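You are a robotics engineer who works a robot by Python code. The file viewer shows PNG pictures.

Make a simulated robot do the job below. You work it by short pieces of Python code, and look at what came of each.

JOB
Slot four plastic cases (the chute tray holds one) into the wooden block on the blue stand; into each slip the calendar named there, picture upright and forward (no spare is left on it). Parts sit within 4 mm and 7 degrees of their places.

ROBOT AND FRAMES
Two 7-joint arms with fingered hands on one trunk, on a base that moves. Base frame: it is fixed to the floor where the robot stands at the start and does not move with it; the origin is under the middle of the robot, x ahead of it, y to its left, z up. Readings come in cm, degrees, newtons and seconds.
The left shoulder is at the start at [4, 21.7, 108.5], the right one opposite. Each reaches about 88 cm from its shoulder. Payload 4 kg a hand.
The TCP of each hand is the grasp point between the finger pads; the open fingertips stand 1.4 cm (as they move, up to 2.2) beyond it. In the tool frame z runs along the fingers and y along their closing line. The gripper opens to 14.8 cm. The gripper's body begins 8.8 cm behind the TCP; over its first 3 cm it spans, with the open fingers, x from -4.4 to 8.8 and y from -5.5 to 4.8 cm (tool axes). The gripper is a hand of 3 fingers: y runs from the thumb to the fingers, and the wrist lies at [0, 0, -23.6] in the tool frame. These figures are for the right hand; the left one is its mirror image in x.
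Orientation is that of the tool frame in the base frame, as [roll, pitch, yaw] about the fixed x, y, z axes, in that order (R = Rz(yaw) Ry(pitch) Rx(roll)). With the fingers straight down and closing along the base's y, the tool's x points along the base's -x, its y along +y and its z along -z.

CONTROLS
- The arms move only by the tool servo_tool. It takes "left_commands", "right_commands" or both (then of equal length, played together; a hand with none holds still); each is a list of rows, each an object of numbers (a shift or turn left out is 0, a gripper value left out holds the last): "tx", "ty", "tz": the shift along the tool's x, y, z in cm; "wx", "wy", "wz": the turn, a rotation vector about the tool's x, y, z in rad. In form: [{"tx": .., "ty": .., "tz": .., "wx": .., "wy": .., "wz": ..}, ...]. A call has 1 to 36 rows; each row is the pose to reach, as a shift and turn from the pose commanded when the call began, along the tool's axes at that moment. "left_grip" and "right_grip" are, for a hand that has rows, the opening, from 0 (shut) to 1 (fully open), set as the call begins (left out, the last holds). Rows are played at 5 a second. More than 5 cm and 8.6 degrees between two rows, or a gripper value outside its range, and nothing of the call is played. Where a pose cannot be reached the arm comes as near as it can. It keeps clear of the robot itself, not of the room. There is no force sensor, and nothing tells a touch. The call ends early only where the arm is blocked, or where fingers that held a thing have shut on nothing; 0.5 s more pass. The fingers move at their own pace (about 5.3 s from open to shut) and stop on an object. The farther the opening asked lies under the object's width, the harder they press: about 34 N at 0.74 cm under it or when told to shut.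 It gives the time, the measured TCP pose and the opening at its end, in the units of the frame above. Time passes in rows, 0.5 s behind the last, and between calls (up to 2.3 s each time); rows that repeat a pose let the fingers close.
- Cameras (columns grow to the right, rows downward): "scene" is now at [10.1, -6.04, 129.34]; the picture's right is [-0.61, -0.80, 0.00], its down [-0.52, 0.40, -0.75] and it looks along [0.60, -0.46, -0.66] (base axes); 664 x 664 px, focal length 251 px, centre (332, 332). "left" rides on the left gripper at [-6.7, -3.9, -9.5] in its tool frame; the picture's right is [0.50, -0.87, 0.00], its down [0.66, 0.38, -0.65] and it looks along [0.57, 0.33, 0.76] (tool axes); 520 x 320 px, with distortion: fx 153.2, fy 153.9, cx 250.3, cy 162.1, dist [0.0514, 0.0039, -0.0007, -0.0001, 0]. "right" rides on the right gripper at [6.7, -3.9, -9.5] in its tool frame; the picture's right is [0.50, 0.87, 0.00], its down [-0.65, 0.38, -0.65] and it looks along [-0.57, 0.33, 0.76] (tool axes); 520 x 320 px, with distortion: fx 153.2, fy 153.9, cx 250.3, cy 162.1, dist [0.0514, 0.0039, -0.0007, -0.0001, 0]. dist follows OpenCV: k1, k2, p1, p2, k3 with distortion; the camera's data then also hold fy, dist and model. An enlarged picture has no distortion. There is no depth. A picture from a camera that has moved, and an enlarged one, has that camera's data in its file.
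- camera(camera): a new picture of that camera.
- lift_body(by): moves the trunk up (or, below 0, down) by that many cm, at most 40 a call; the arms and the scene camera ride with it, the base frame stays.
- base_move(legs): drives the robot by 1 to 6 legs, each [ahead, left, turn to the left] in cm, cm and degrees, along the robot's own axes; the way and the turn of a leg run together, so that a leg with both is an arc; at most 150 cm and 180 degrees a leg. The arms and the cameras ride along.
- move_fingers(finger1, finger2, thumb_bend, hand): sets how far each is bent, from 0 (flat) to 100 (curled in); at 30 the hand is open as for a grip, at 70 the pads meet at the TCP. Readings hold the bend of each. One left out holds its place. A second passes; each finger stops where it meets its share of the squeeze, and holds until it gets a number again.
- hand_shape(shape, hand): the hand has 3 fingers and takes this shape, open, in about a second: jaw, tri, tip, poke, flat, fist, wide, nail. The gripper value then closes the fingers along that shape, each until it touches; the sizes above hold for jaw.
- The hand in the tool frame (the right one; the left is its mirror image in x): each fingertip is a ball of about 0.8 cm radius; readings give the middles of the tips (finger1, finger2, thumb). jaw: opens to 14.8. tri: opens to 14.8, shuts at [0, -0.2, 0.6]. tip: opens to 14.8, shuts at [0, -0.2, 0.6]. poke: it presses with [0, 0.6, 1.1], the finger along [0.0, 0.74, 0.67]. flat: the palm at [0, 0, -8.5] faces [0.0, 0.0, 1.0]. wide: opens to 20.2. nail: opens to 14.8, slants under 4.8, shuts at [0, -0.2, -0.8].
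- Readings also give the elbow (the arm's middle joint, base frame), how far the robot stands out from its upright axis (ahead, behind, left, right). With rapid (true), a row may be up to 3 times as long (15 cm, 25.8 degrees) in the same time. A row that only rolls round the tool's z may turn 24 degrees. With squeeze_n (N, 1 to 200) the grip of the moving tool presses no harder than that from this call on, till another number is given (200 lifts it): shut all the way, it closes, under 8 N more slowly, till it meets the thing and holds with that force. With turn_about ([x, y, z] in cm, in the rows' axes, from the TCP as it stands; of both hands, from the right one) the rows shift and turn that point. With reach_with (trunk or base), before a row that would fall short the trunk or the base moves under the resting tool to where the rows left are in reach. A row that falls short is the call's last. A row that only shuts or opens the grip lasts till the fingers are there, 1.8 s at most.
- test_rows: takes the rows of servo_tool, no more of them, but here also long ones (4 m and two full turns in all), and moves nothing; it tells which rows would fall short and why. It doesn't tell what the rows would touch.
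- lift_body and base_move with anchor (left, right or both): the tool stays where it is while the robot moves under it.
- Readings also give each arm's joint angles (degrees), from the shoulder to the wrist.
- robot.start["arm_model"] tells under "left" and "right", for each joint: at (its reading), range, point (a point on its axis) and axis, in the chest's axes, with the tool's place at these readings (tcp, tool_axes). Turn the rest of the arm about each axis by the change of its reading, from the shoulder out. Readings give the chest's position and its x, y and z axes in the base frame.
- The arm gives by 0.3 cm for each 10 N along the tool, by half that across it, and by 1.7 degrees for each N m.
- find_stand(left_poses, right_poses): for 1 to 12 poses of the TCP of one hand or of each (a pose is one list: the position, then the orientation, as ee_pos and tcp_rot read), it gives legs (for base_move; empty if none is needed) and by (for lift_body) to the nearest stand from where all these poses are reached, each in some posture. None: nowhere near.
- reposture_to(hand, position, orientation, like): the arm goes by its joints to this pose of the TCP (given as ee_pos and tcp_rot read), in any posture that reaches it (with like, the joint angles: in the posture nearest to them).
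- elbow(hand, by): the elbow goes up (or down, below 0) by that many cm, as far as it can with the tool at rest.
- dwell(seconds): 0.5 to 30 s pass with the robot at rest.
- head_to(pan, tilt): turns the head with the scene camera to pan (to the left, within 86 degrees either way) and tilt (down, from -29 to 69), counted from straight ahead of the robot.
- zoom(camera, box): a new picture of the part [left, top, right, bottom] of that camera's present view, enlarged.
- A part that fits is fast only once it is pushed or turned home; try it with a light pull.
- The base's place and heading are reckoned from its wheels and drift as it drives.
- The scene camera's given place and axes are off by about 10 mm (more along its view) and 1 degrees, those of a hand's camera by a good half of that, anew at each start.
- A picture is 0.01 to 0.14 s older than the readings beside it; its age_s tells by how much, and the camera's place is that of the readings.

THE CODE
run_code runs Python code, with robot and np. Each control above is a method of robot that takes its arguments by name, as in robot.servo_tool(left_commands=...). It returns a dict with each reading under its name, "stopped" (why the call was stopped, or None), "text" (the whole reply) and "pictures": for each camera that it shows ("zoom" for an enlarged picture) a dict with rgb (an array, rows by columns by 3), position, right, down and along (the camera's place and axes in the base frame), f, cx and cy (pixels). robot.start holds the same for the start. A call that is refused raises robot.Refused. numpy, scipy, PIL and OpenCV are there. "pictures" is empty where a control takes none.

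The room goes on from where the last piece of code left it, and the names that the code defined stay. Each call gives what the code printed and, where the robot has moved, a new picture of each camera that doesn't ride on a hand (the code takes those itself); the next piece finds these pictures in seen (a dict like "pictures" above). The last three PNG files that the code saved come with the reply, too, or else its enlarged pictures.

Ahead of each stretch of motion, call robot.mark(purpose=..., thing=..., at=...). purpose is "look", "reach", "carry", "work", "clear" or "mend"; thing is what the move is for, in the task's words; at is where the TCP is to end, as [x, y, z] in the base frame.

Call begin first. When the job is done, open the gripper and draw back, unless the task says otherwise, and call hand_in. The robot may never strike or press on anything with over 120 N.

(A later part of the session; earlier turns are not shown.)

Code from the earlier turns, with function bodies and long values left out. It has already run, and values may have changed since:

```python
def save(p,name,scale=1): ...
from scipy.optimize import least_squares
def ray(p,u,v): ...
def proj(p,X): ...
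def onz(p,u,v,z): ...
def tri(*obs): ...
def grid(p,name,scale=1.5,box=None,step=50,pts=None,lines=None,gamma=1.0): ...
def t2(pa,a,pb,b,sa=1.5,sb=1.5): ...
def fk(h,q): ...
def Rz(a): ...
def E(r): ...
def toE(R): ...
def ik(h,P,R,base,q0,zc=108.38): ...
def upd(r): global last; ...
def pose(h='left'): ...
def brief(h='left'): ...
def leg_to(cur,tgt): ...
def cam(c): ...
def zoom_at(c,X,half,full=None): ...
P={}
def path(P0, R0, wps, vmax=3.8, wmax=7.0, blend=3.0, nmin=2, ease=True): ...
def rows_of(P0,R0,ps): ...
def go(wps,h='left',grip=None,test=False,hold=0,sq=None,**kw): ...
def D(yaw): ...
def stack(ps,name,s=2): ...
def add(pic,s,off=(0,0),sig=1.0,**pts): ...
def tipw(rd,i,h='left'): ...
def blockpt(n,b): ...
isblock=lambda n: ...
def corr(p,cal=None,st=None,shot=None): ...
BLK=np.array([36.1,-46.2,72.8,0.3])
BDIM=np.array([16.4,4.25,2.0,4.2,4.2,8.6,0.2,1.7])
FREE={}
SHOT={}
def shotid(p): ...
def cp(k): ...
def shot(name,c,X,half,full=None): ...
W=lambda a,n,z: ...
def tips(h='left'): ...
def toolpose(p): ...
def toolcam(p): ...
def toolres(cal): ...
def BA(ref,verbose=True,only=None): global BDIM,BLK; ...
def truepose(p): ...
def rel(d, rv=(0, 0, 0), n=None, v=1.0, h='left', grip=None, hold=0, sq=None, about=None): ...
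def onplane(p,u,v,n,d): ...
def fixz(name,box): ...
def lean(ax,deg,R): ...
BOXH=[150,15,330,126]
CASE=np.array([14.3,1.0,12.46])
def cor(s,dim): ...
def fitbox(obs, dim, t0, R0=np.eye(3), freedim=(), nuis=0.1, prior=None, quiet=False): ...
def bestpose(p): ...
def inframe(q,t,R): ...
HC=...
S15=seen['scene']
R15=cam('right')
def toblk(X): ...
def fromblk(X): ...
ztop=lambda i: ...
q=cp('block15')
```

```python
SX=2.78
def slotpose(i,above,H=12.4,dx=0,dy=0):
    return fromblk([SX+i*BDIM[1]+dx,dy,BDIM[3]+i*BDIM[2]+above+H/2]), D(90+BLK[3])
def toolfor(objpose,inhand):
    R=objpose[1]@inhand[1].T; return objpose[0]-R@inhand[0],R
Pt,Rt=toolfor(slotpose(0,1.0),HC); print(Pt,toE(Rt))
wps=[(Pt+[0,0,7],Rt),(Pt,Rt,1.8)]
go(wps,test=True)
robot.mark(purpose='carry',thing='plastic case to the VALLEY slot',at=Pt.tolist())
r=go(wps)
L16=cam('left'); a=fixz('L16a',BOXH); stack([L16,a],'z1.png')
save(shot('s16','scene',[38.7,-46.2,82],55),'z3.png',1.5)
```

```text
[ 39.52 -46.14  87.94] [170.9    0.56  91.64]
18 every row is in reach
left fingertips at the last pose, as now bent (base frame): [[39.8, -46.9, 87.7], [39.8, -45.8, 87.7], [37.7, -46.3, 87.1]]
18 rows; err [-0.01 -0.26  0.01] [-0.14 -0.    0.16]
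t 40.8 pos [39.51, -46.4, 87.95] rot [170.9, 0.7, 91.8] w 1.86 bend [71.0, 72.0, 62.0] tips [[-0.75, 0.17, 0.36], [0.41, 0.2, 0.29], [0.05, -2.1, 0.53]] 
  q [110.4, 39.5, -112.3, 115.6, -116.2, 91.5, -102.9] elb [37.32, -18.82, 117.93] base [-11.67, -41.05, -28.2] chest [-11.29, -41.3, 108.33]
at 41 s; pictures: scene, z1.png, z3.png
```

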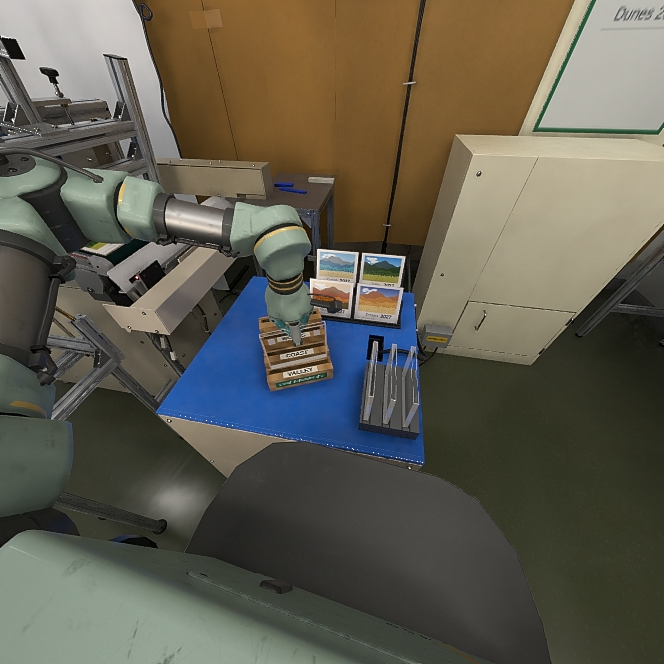

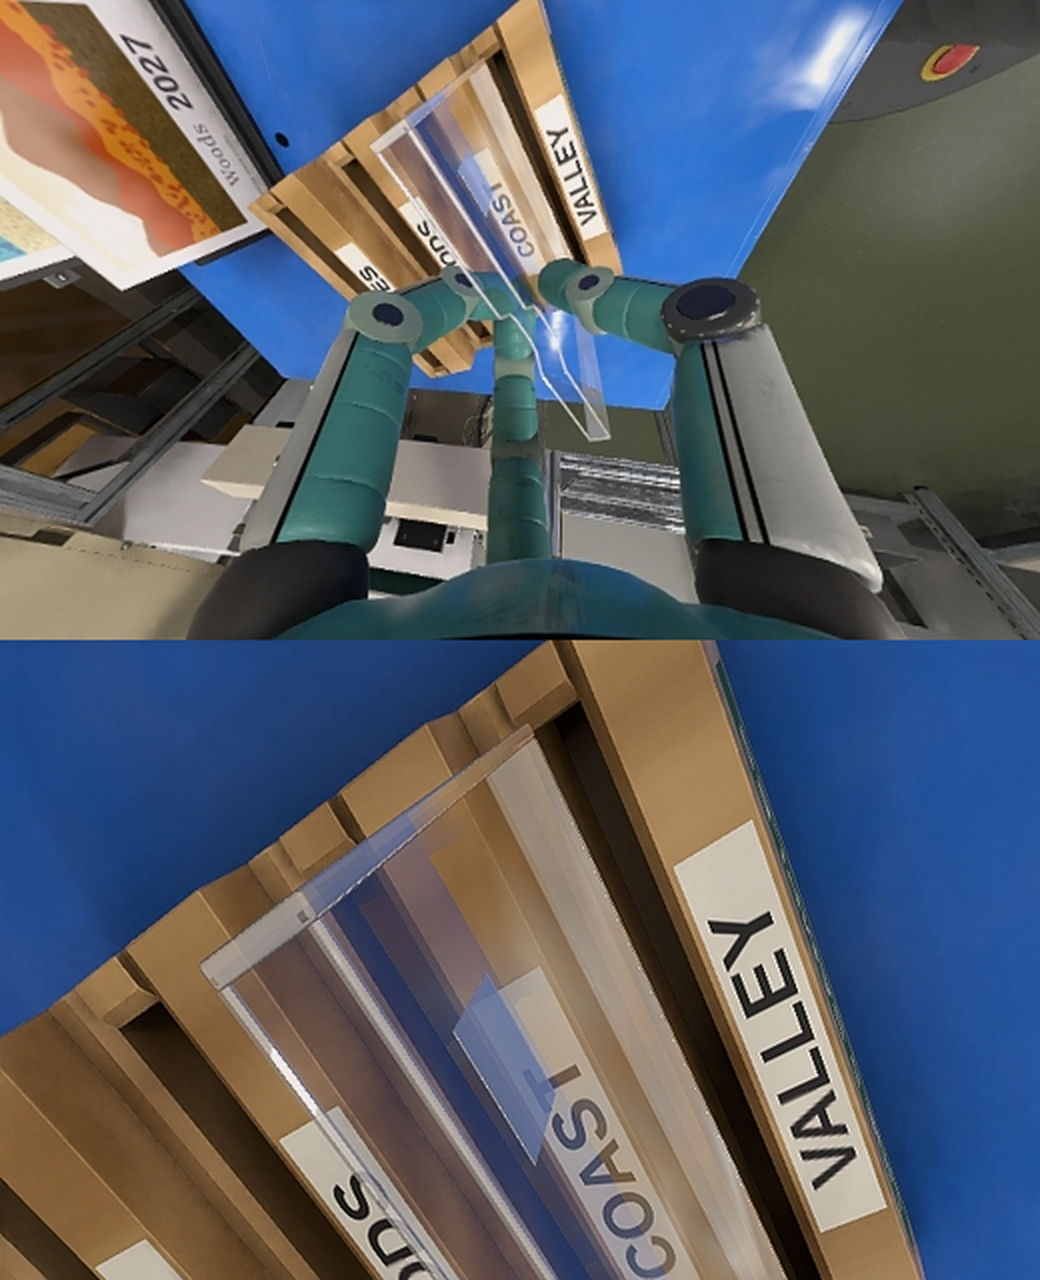

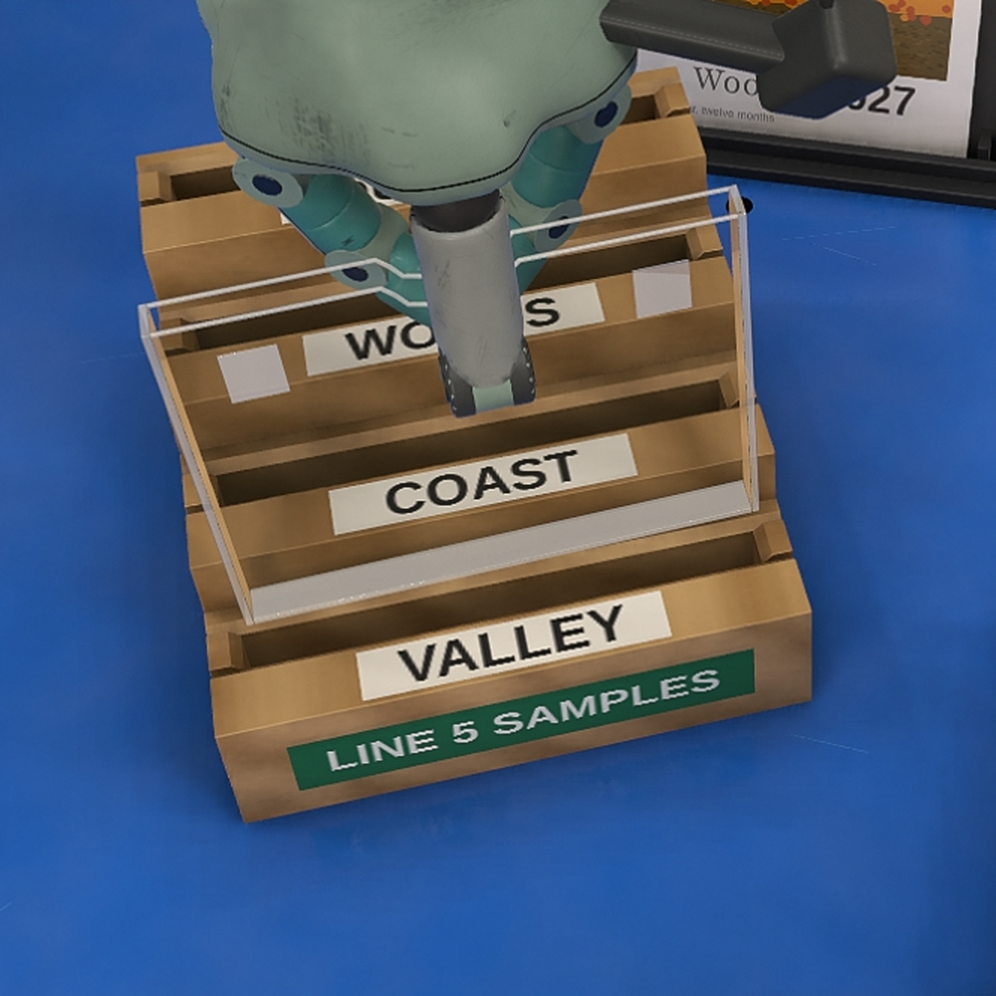

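```python
def wpt(n): return fromblk(blockpt(n,BDIM)) if isblock(n) else FREE[n]
def regcam(pic,s,off=(0,0),store=True,**pts):
    p=P[pic]; X=[wpt(n) for n in pts]; uv=(np.array(list(pts.values()),float)-off)/s
    f=lambda x: np.r_[((proj(corr(p,None,None,x),X)-uv)/0.7).ravel(),x/[.15,.15,.15,.12,.12,.12]]
    r=least_squares(f,np.zeros(6)); SHOT[shotid(p)]=r.x
    print(pic,'shift',r.x,'rms %.2f'%(0.7*np.sqrt((r.fun[:-6]**2).mean())))
    if store: add(pic,s,off,**pts)
    return cp(pic)
qa=regcam('L16a',2,(0,640),l1FR=(754,820),l1BR=(674,868),l1FL=(890,1209),l1BL=(823,1233),l2FR=(541,966),l3FR=(336,1107),l3BR=(280,1139))
qs=regcam('s16',1.5,botFL=(246,823),botFR=(812,700),t1FL=(216,737),t1FR=(812,610),t4BL=(136,157),t4FL=(145,253),l1FL=(363,701),l1BL=(356,654),l1FR=(672,635),l1BR=(661,590),l2FL=(335,535),l2BL=(329,492),l2FR=(638,475),l2BR=(628,433))
cw=fitbox([(qa,2,(0,640),False,{'-+-':(200,965),'---':(296,891),'--+':(527,723),'0-+':(785,1279),'0--':(556,1279)}),
 (qs,1.5,(0,0),False,{'++-':(139,305),'+--':(143,337),'+-+':(248,626),'-+-':(737,184),'---':(748,213),'--+':(758,510)})],CASE,*slotpose(0,1.0),freedim=(0,1,2))
def report(cw,i):
    for s in ('+0+','-0+','+0-','-0-'):
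        print(s,toblk(cw[0]+cw[1]@(cor(s.replace('0','+'),cw[2])*[1,0,1]))-[SX+i*BDIM[1],0,BDIM[3]+i*BDIM[2]])
report(cw,0)
```

```text
L16a shift [-0.12  0.05 -0.09 -0.06 -0.    0.02] rms 0.54
s16 shift [-0.02 -0.08 -0.06 -0.02 -0.04 -0.01] rms 0.39
t [ 38.82 -46.32  83.83] rv [-1.05 -4.17  0.77] dim [14.37  0.95 12.7 ] sd [0.03 0.01 0.04 0.07 0.14 0.1 ] nuis [] rms 0.76 [((1, '-+-'), 2.1)]
+0+ [0.46 6.97 0.92]
-0+ [ 0.64 -7.4   1.19]
+0- [-0.47  7.2  13.59]
-0- [-0.29 -7.17 13.86]
at 41 s; pictures: none, as the robot has not moved
```

```python
CASE=np.array([14.3,1.0,12.5])
cw=fitbox([(qa,2,(0,640),False,{'-+-':(200,965),'---':(296,891),'--+':(527,723),'0-+':(785,1279),'0--':(556,1279)}),
 (qs,1.5,(0,0),False,{'++-':(139,305),'+--':(143,337),'+-+':(248,626),'-+-':(737,184),'---':(748,213),'--+':(758,510)})],CASE,*slotpose(0,1.0))
report(cw,0)
def moveobj(cur,targets,**kw):
    P0,R0=pose(); ih=(R0.T@(cur[0]-P0),R0.T@cur[1])
    return go([toolfor(t[:2],ih)+tuple(t[2:]) for t in targets],**kw)
robot.mark(purpose='carry',thing='plastic case into the VALLEY slot',at=[39.5,-46.2,83.3])
r=moveobj(cw,[slotpose(0,0.55,12.5)+(0.6,),slotpose(0,-1.0,12.5)+(0.35,)],blend=0.3)
L17=cam('left'); a=fixz('L17a',BOXH); save(a,'z1.png',2)
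save(shot('s17','scene',[38.7,-46.2,82],55),'z3.png',1.5)
```

```text
t [ 38.82 -46.34  83.87] rv [-0.96 -3.87  0.81] dim [14.3  1.  12.5] sd [0.02 0.01 0.03 0.06 0.08 0.09] nuis [] rms 1.24 [((0, '-+-'), 2.1), ((0, '---'), 2.0), ((1, '++-'), 2.2), ((1, '+--'), 1.9), ((1, '-+-'), 1.6)]
+0+ [0.41 6.93 1.08]
-0+ [ 0.6  -7.37  1.32]
+0- [-0.43  7.13 13.55]
-0- [-0.24 -7.16 13.79]
8 rows; err [-0.01 -0.12  0.31] [-0.05 -0.24 -0.41]
t 42.9 pos [39.69, -46.48, 86.02] rot [174.5, -0.3, 90.6] w 1.88 bend [71.0, 72.0, 62.0] tips [[-0.68, 0.34, 0.3], [0.41, 0.2, 0.29], [0.0, -1.88, 0.36]] 
  q [107.7, 39.2, -112.6, 112.0, -113.6, 90.3, -107.2] elb [37.56, -19.33, 116.2] base [-11.67, -41.06, -28.2] chest [-11.37, -41.33, 108.47]
at 43 s; pictures: scene, z1.png, z3.png
```

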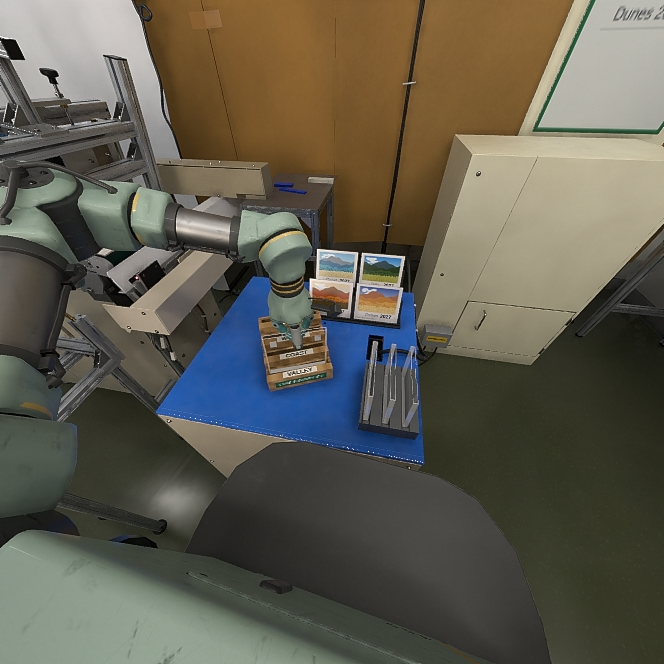

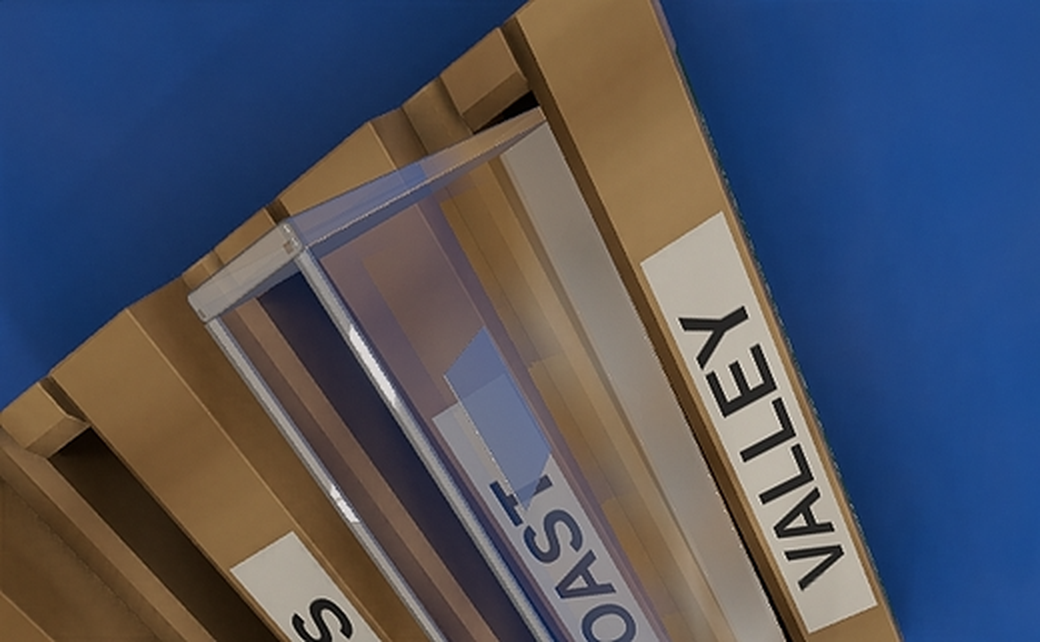

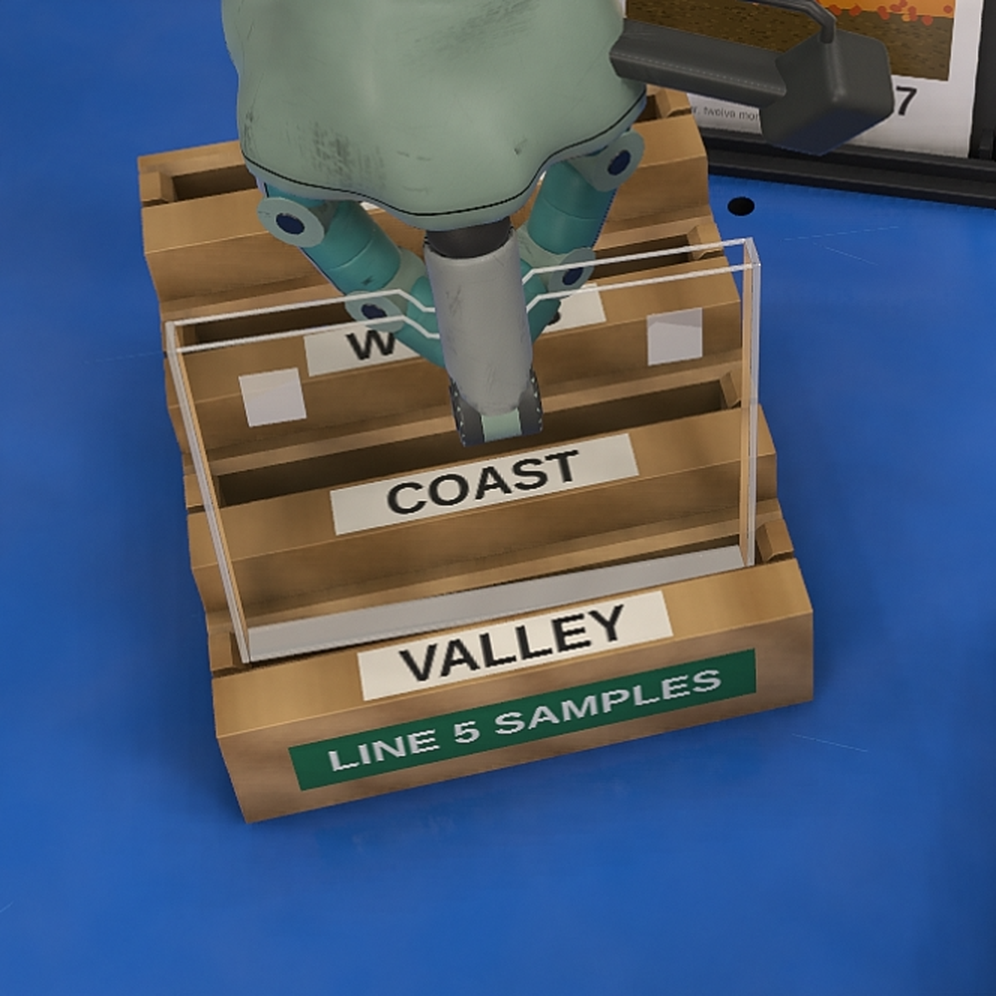

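```python
qa=regcam('L17a',2,(0,0),l1FR=(722,211),l1BR=(640,264),l1FL=(877,604),l1BL=(807,631),l3FR=(294,532),l3BR=(230,570))
qs=regcam('s17',1.5,botFL=(247,823),botFR=(813,700),t1FL=(217,737),t1FR=(813,610),t4BL=(138,157),t4FL=(146,253),l1FL=(364,701),l1BL=(357,654),l1FR=(673,635),l1BR=(662,590),l2FL=(336,535),l2BL=(330,492),l2FR=(639,475),l2BR=(629,433))
cw=fitbox([(qa,2,(0,0),False,{'-+-':(187,296),'---':(285,221),'--+':(539,105),'0-+':(780,639),'0--':(551,639)}),
 (qs,1.5,(0,0),False,{'++-':(165,322),'+--':(168,353),'+-+':(243,663),'-+-':(752,238),'---':(761,266),'--+':(755,565)})],CASE,*slotpose(0,0.0),freedim=(0,1,2))
report(cw,0)
grid(P['s17'],'z1.png',6,[120,380,260,480]); grid(P['s17'],'z2.png',6,[420,310,560,410])
```

```text
L17a shift [-0.04  0.04  0.07  0.07  0.02 -0.04] rms 0.36
s17 shift [ 0.   -0.08 -0.07 -0.05 -0.03  0.02] rms 0.36
t [ 38.8  -46.33  82.25] rv [ 2.26  0.06 -0.5 ] dim [14.42  0.99 12.33] sd [0.02 0.01 0.04 0.07 0.15 0.1 ] nuis [] rms 1.22 [((1, '+-+'), -2.6), ((1, '-+-'), 2.1), ((1, '---'), 2.1), ((1, '--+'), 2.7)]
+0+ [ 0.13  7.34 -0.06]
-0+ [-0.   -7.07 -0.63]
+0- [ 0.14  6.86 12.25]
-0- [ 0.01 -7.55 11.69]
at 43 s; pictures: z1.png, z2.png
```

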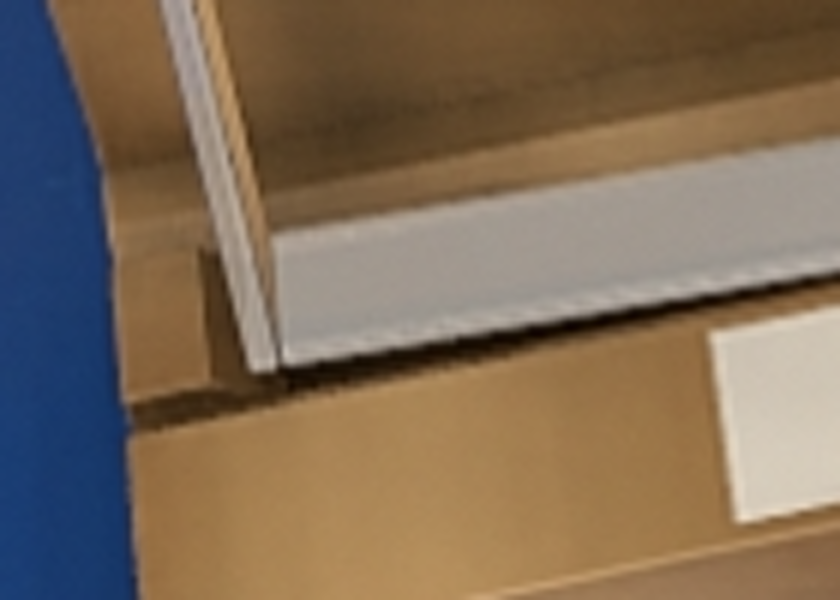

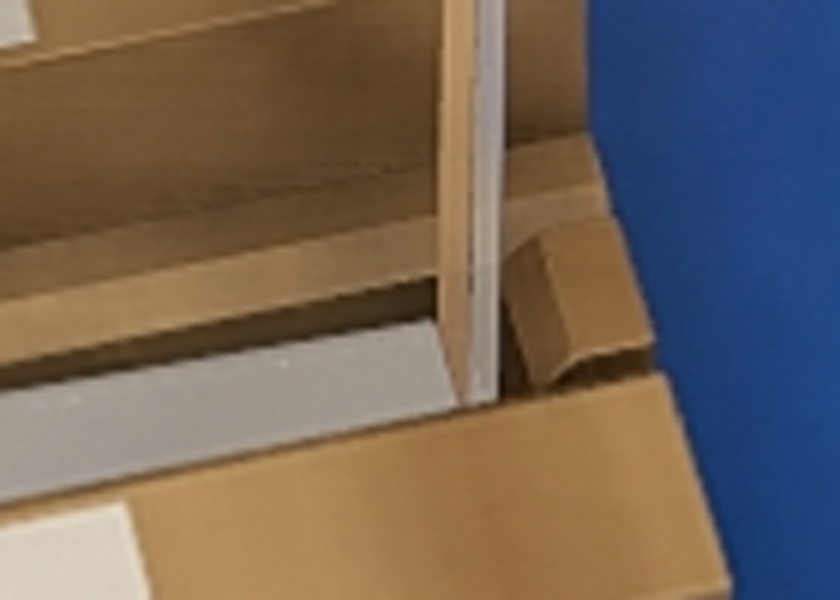

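```python
cw=fitbox([(qa,2,(0,0),False,{'-+-':(187,296),'---':(285,221),'--+':(539,105),'0-+':(780,639),'0--':(551,639)}),
 (qs,1.5,(0,0),False,{'++-':(165,322),'+--':(168,353),'+-+':(243,663),'-+-':(752,238),'---':(761,266),'--0':(755,565)})],CASE,*slotpose(0,0.0),freedim=(0,1,2))
report(cw,0)
for uv,dz in (((120+205/6,380+385/6),0),((120+198/6,380+255/6),0),((420+570/6,310+357/6),0),((420+541/6,310+237/6),0),((420+534/6,310+385/6),-.3),((420+503/6,310+285/6),-.3),((420+437/6,310+276/6),-.3),((420+437/6,310+216/6),0)):
    print(dz,toblk(onz(qs,*uv,ztop(0)+dz))-[SX,0,0])
print(toblk(tri((qs,420+534/6,310+385/6),(qa,531/2,89/2))[0])-[SX,0,BDIM[3]],toblk(tri((qs,420+570/6,310+357/6),(qa,521/2,68/2))[0])-[SX,0,BDIM[3]],toblk(tri((qs,420+503/6,310+280/6),(qa,473/2,131/2))[0])-[SX,0,BDIM[3]])
```

```text
t [ 38.87 -46.32  82.06] rv [ 2.29  0.03 -0.78] dim [14.44  1.   12.58] sd [0.03 0.01 0.05 0.07 0.14 0.11] nuis [] rms 0.78 [((1, '-+-'), 2.1), ((1, '---'), 2.0)]
+0+ [ 0.24  7.37 -0.38]
-0+ [ 0.04 -7.06 -0.96]
+0- [ 0.24  6.87 12.19]
-0- [ 0.04 -7.56 11.62]
0 [-0.58  7.65  4.36]
0 [0.52 7.62 4.36]
0 [-0.57 -7.57  4.36]
0 [ 0.52 -7.62  4.36]
-0.3 [-0.53 -7.31  4.06]
-0.3 [ 0.4  -7.3   4.06]
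-0.3 [ 0.6  -6.86  4.06]
0 [ 0.9  -6.94  4.36]
[-0.57 -7.3  -0.25] [-0.6  -7.58  0.04] [ 0.66 -7.35 -0.58]
at 43 s; pictures: none, as the robot has not moved
```

```python
robot.mark(purpose='work',thing='plastic case into the VALLEY slot',at=[39.5,-46.2,83.3])
r=moveobj(cw,[slotpose(0,0.1,12.58)+(0.3,),slotpose(0,-1.5,12.58)+(0.35,)],blend=0.1)
a=fixz('L18a',BOXH); save(a,'z1.png',2)
save(shot('s18','scene',[38.7,-46.2,82],55),'z3.png',1.5)
```

```text
9 rows; err [-0.03  0.07 -0.17] [-0.01 -0.11  0.22]
t 45.1 pos [39.52, -46.15, 85.03] rot [174.4, 2.0, 91.6] w 1.81 bend [71.0, 72.0, 63.0] tips [[-0.68, 0.34, 0.3], [0.32, 0.33, 0.24], [0.0, -1.88, 0.36]] 
  q [106.3, 41.3, -112.0, 113.9, -115.0, 88.0, -104.7] elb [37.56, -17.96, 115.71] base [-11.66, -41.05, -28.2] chest [-11.35, -41.3, 108.47]
at 45 s; pictures: scene, z1.png, z3.png
```

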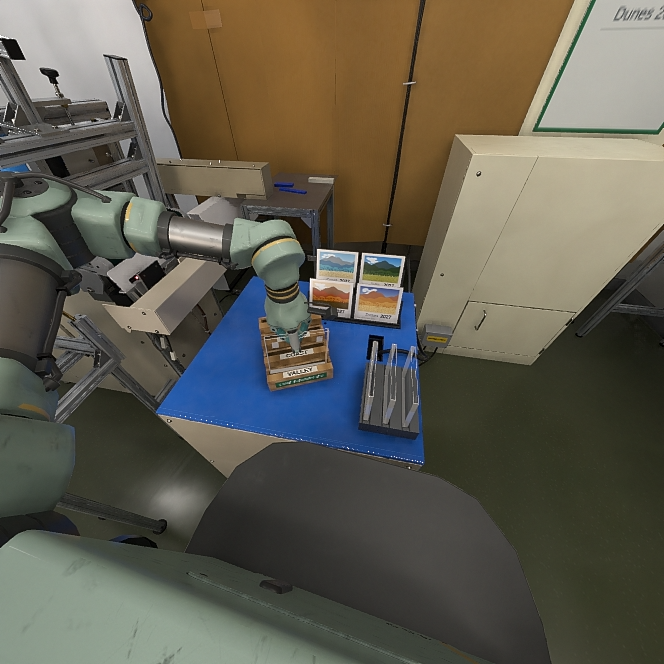

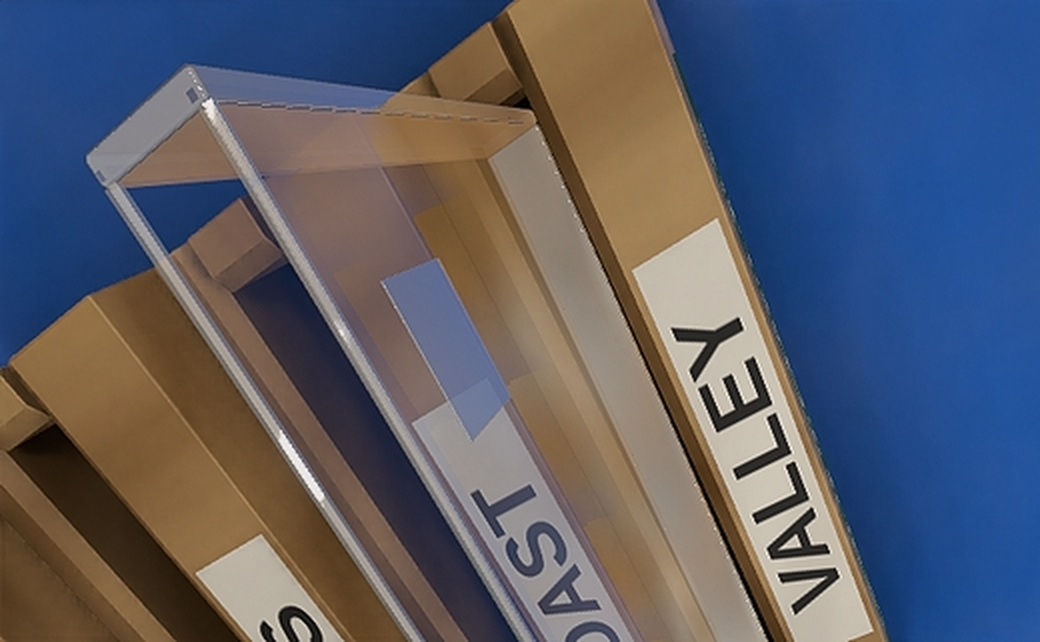

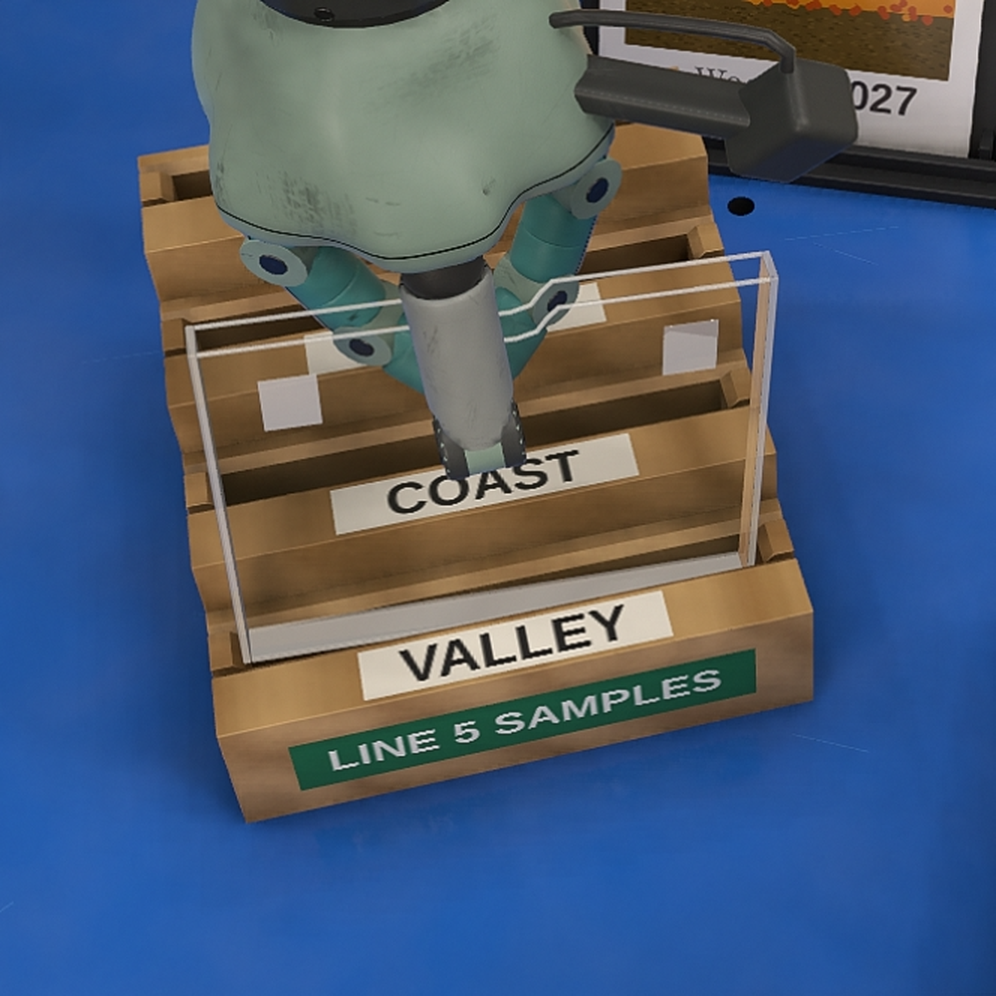

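```python
qa=regcam('L18a',2,(0,0),l1FR=(718,218),l1BR=(633,272),l1FL=(876,636),l3FR=(262,534),l3BR=(196,573))
SB=dict(botFL=(247,823),botFR=(813,700),t1FL=(217,737),t1FR=(813,610),t4BL=(138,157),t4FL=(146,253),l1FL=(364,701),l1BL=(357,654),l1FR=(673,635),l1BR=(662,590),l2FL=(336,535),l2BL=(330,492),l2FR=(639,475),l2BR=(629,433))
qs=regcam('s18',1.5,store=False,**SB)
CASE=np.array([14.4,1.0,12.55])
cw=fitbox([(qa,2,(0,0),False,{'-+-':(84,159),'---':(188,64),'--+':(532,110),'0-+':(766,639),'0--':(533,639)}),
 (qs,1.5,(0,0),False,{'++-':(183,326),'+--':(187,358),'+-+':(244,663),'-+-':(769,251),'---':(779,279),'--0':(755,565)})],CASE,*slotpose(0,0.0),freedim=(0,1,2))
report(cw,0)
print([toblk(t)-[SX,0,BDIM[3]] for t in tips()])
```

```text
L18a shift [-0.01  0.12  0.01 -0.09 -0.04  0.03] rms 0.75
s18 shift [-0.   -0.08 -0.08 -0.04 -0.03  0.01] rms 0.36
t [ 38.78 -46.51  81.91] rv [ 4.15 -0.65  0.04] dim [14.41  1.   12.44] sd [0.03 0.01 0.05 0.08 0.13 0.11] nuis [] rms 0.48 []
+0+ [ 0.1   7.35 -0.21]
-0+ [ 0.12 -7.02 -1.25]
+0- [-0.04  6.45 12.2 ]
-0- [-0.02 -7.92 11.15]
[array([ 1.17, -0.61,  8.35]), array([1.13, 0.4 , 8.37]), array([-1.05,  0.01,  8.05])]
at 45 s; pictures: none, as the robot has not moved
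```

```python
robot.mark(purpose='mend',thing='plastic case into the VALLEY slot',at=(pose()[0]+[-0.12,-0.3,0.6]).tolist())
P0,R0=pose()
r=go([(P0+[0,-0.03,0.55],R0,0.25),(P0+[-0.12,-0.3,0.6],R0,0.15)],blend=0.1)
a=fixz('L19a',BOXH); save(a,'z1.png',2)
save(shot('s19','scene',[38.7,-46.2,82],55),'z3.png',1.5)
```

```text
4 rows; err [ 0.04  0.19 -0.12] [0.39 0.21 0.09]
t 46.3 pos [39.44, -46.26, 85.51] rot [174.6, 1.6, 91.7] w 1.78 bend [71.0, 72.0, 63.0] tips [[-0.68, 0.34, 0.3], [0.4, 0.26, 0.38], [0.0, -1.88, 0.36]] 
  q [106.7, 40.9, -111.9, 113.8, -114.7, 88.6, -104.7] elb [37.7, -18.18, 115.6] base [-11.66, -41.05, -28.2] chest [-11.42, -41.21, 108.38]
at 46 s; pictures: scene, z1.png, z3.png
```

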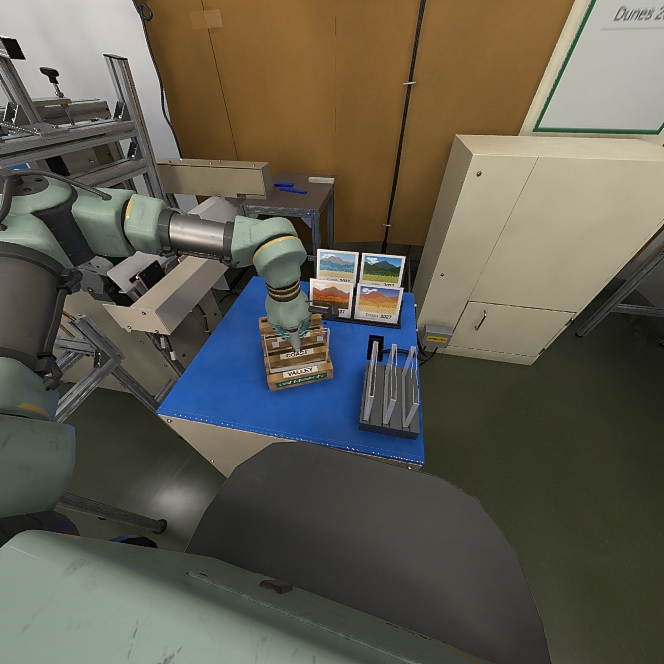

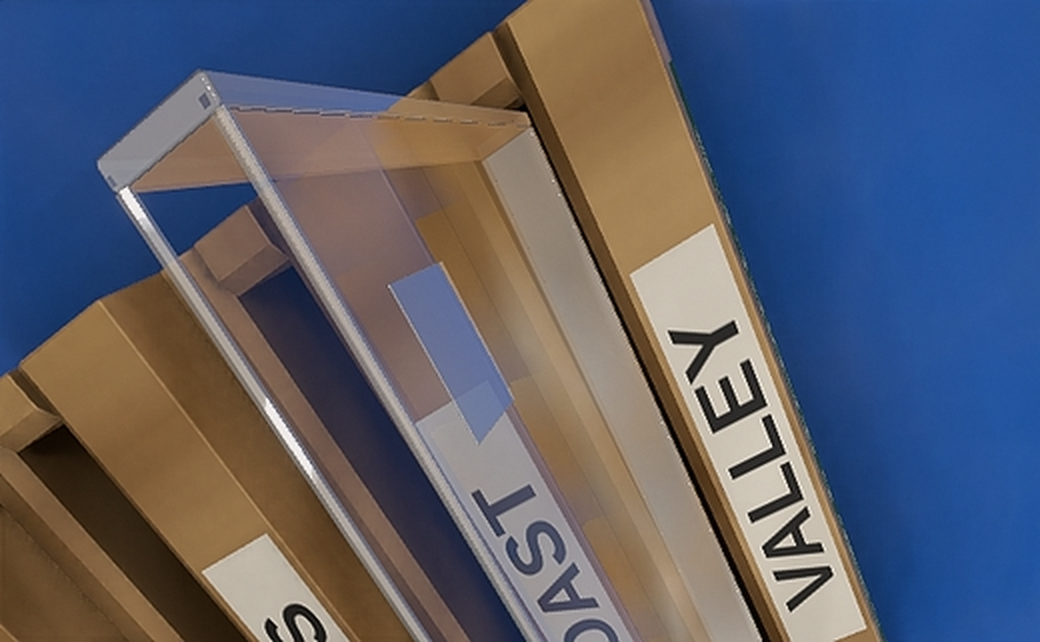

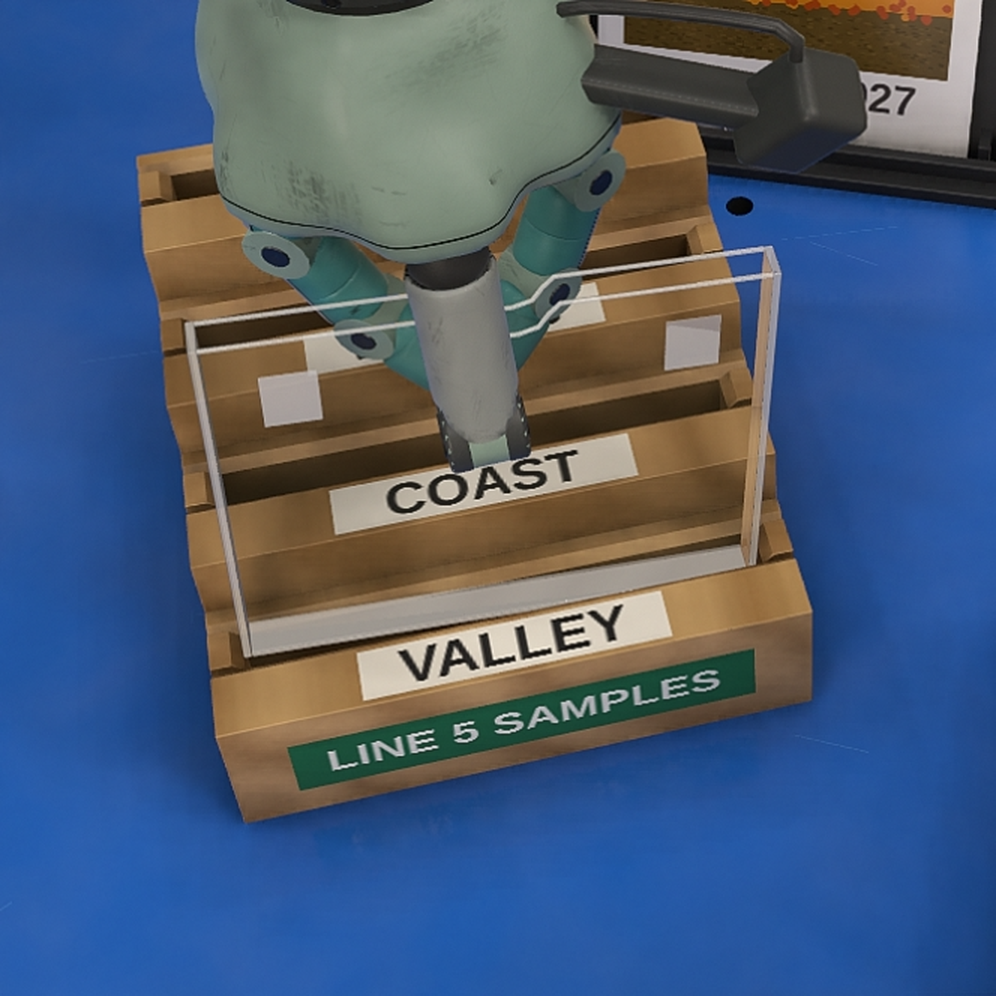

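```python
qa=regcam('L19a',2,(0,0),l1FR=(713,224),l1BR=(630,276),l1FL=(867,629),l3FR=(266,535),l3BR=(202,572))
qs=regcam('s19',1.5,store=False,**{k:(v[0]-0.7,v[1]) for k,v in SB.items()})
cw=fitbox([(qa,2,(0,0),False,{'-+-':(96,163),'---':(200,69),'--+':(524,113),'0-+':(757,639),'0--':(534,639)}),
 (qs,1.5,(0,0),False,{'++-':(184,321),'+--':(188,353),'+-+':(246,657),'-+-':(772,246),'---':(782,274),'--0':(756,565)})],CASE,*slotpose(0,0.0),freedim=(0,1,2))
report(cw,0)
grid(P['s18'],'z1.png',8,[120,390,240,470]); grid(P['s19'],'z2.png',8,[120,390,240,470])
b=fixz('L19b',[235,95,322,149]); save(b,'z3.png',2)
```

```text
L19a shift [-0.08  0.13 -0.03  0.04  0.02 -0.05] rms 0.22
s19 shift [-0.03 -0.09 -0.06 -0.02 -0.04  0.  ] rms 0.38
t [ 38.72 -46.6   82.14] rv [ 3.92 -1.67 -0.34] dim [14.39  0.98 12.65] sd [0.03 0.01 0.05 0.08 0.13 0.11] nuis [] rms 0.53 []
+0+ [ 0.21  7.24 -0.12]
-0+ [ 0.14 -7.12 -1.1 ]
+0- [-0.16  6.37 12.5 ]
-0- [-0.23 -7.98 11.52]
at 46 s; pictures: z1.png, z2.png, z3.png
```

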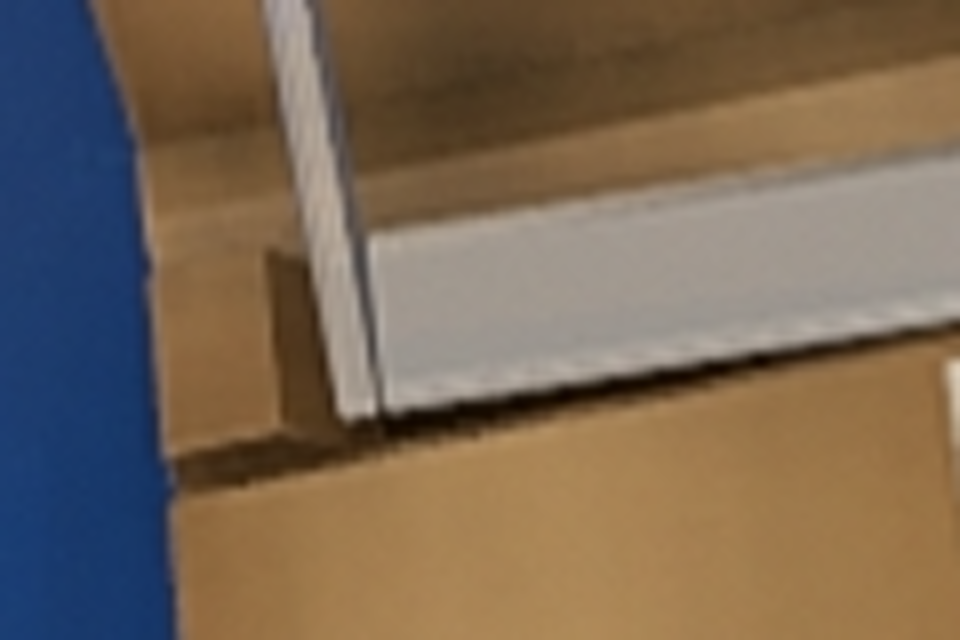

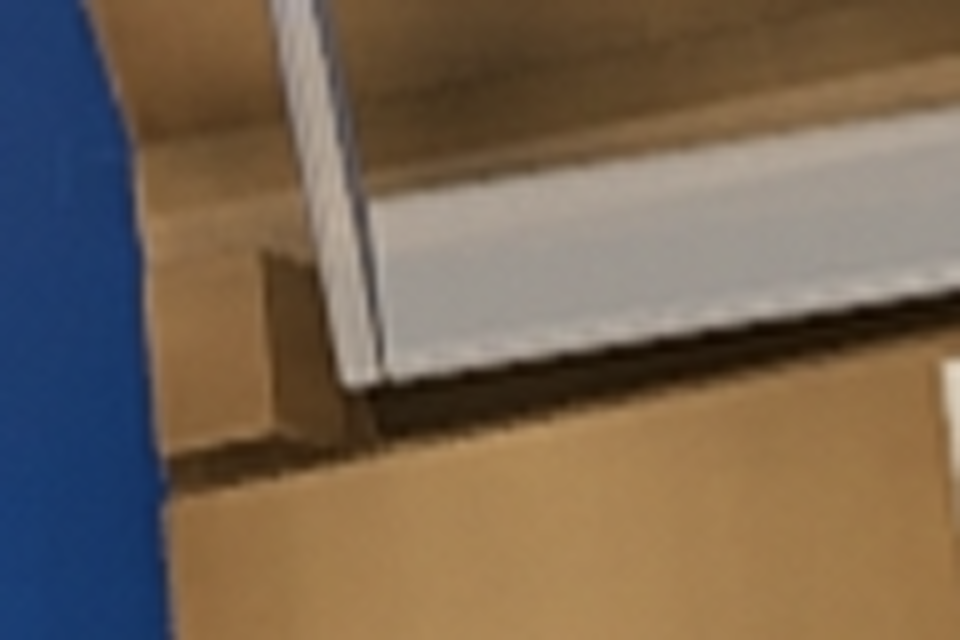

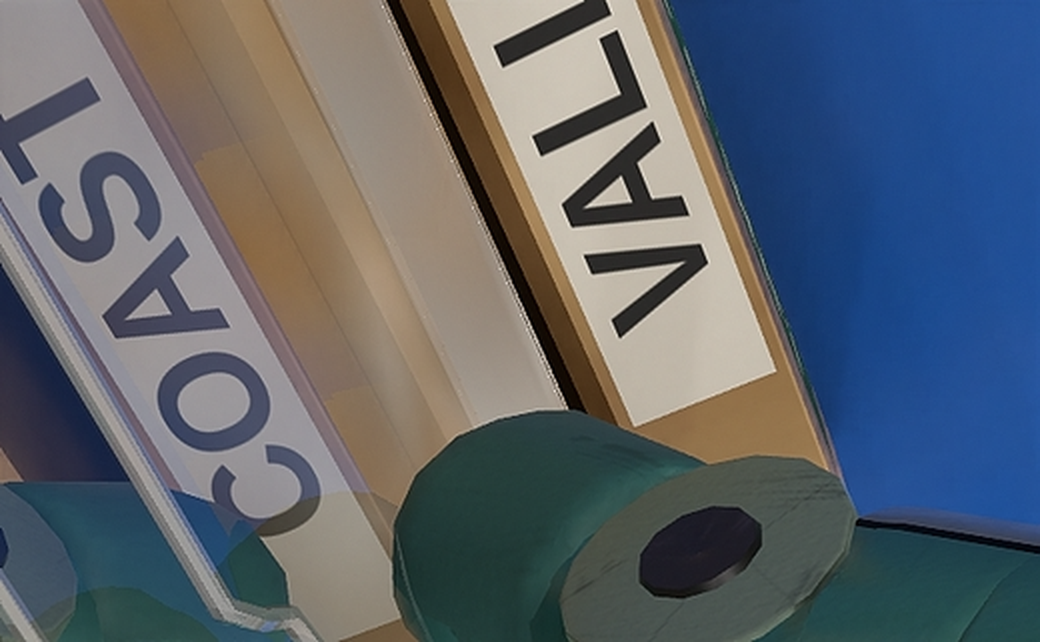

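```python
P0,R0=pose(); R1=lean([0,1,0],2.3,R0); print(toE(R1))
robot.mark(purpose='work',thing='plastic case into the VALLEY slot',at=(P0+[0.05,-0.12,-1.1]).tolist())
r=go([(P0+[0.05,-0.12,0.0],R1,0.3),(P0+[0.05,-0.1,-1.1],R1,0.25)],blend=0.05)
a=fixz('L20a',BOXH); save(a,'z1.png',2)
save(shot('s20','scene',[38.7,-46.2,82],55),'z3.png',1.5)
```

```text
[176.9    1.53  91.76]
9 rows; err [0.01 0.03 0.03] [-0.36 -0.21  0.04]
t 48.4 pos [39.5, -46.33, 84.44] rot [176.7, 1.9, 91.8] w 1.77 bend [71.0, 72.0, 63.0] tips [[-0.68, 0.34, 0.3], [0.4, 0.26, 0.38], [0.0, -1.88, 0.36]] 
  q [105.0, 41.1, -111.7, 112.0, -113.2, 87.6, -106.3] elb [37.78, -18.12, 114.89] base [-11.66, -41.05, -28.2] chest [-11.41, -41.2, 108.38]
at 48 s; pictures: scene, z1.png, z3.png
```

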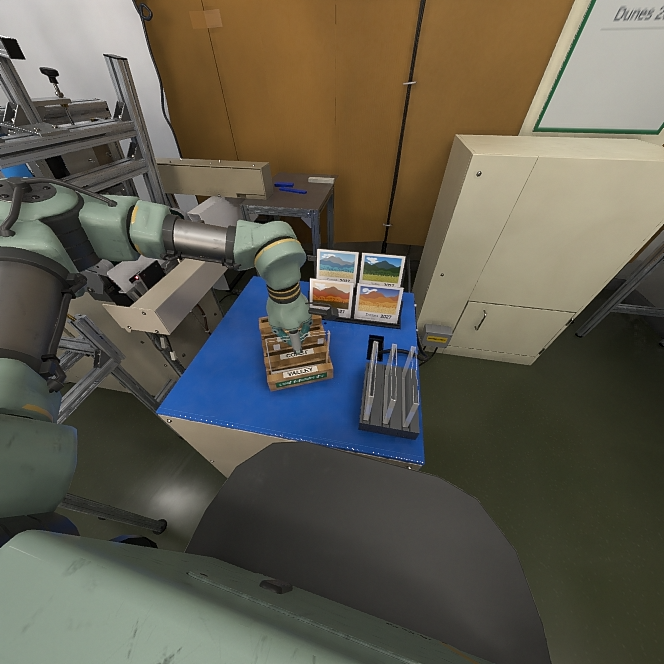

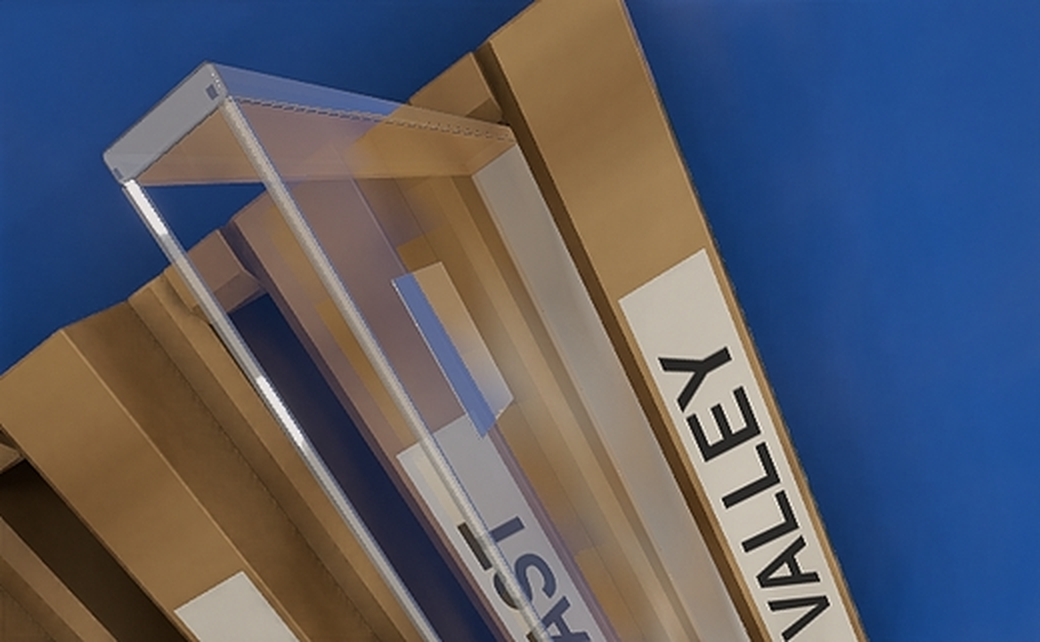

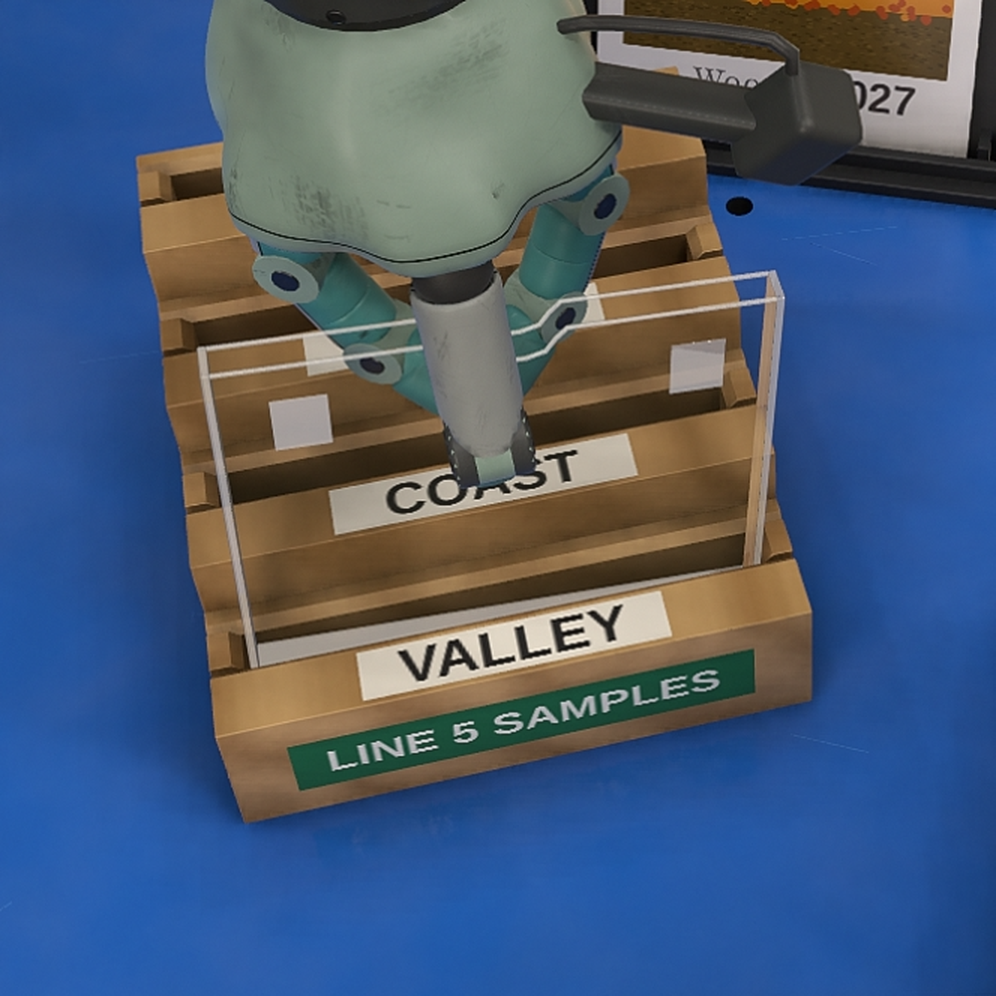

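```python
qa=regcam('L20a',2,(0,0),l1FR=(703,248),l1BR=(618,301),l3FR=(243,571),l3BR=(174,611),l2BR=(396,456))
qs=regcam('s20',1.5,store=False,**{k:(v[0]-0.7,v[1]) for k,v in SB.items()})
cw=fitbox([(qa,2,(0,0),False,{'-+-':(102,155),'---':(207,60),'0--':(541,639)}),
 (qs,1.5,(0,0),False,{'++-':(197,346),'+--':(200,377),'+-0':(252,666),'-+-':(775,270),'---':(785,298),'--0':(761,563)})],CASE,*slotpose(0,-1.5))
report(cw,0)
r=moveobj(cw,[slotpose(0,-2.4,12.55)+(0.5,),slotpose(0,-3.95,12.55)+(0.35,)],blend=0.3)
a=fixz('L21a',BOXH); save(a,'z1.png',2)
save(shot('s21','scene',[38.7,-46.2,82],55),'z3.png',1.5)
```

```text
L20a shift [-0.17 -0.03  0.09  0.01  0.04 -0.04] rms 0.23
s20 shift [-0.03 -0.09 -0.05 -0.02 -0.04  0.  ] rms 0.38
t [ 38.75 -46.69  81.16] rv [ 4.24 -0.59 -0.14] dim [14.4   1.   12.55] sd [0.06 0.01 0.03 0.13 0.51 0.14] nuis [] rms 0.92 [((0, '0--'), 1.6), ((1, '-+-'), 1.8)]
+0+ [ 0.09  7.18 -1.01]
-0+ [ 0.07 -7.18 -2.07]
+0- [-0.04  6.25 11.51]
-0- [-0.07 -8.11 10.44]
9 rows; err [-0.05 -0.07  0.33] [ 0.01  0.17 -0.2 ]
t 50.5 pos [39.47, -45.69, 82.33] rot [177.6, 6.1, 91.8] w 1.77 bend [71.0, 72.0, 63.0] tips [[-0.68, 0.34, 0.3], [0.25, 0.31, 0.29], [0.0, -1.88, 0.36]] 
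  q [101.2, 45.1, -110.7, 113.7, -114.9, 82.1, -105.2] elb [37.73, -15.76, 112.89] base [-11.66, -41.05, -28.2] chest [-11.46, -41.19, 108.39]
at 51 s; pictures: scene, z1.png, z3.png
```

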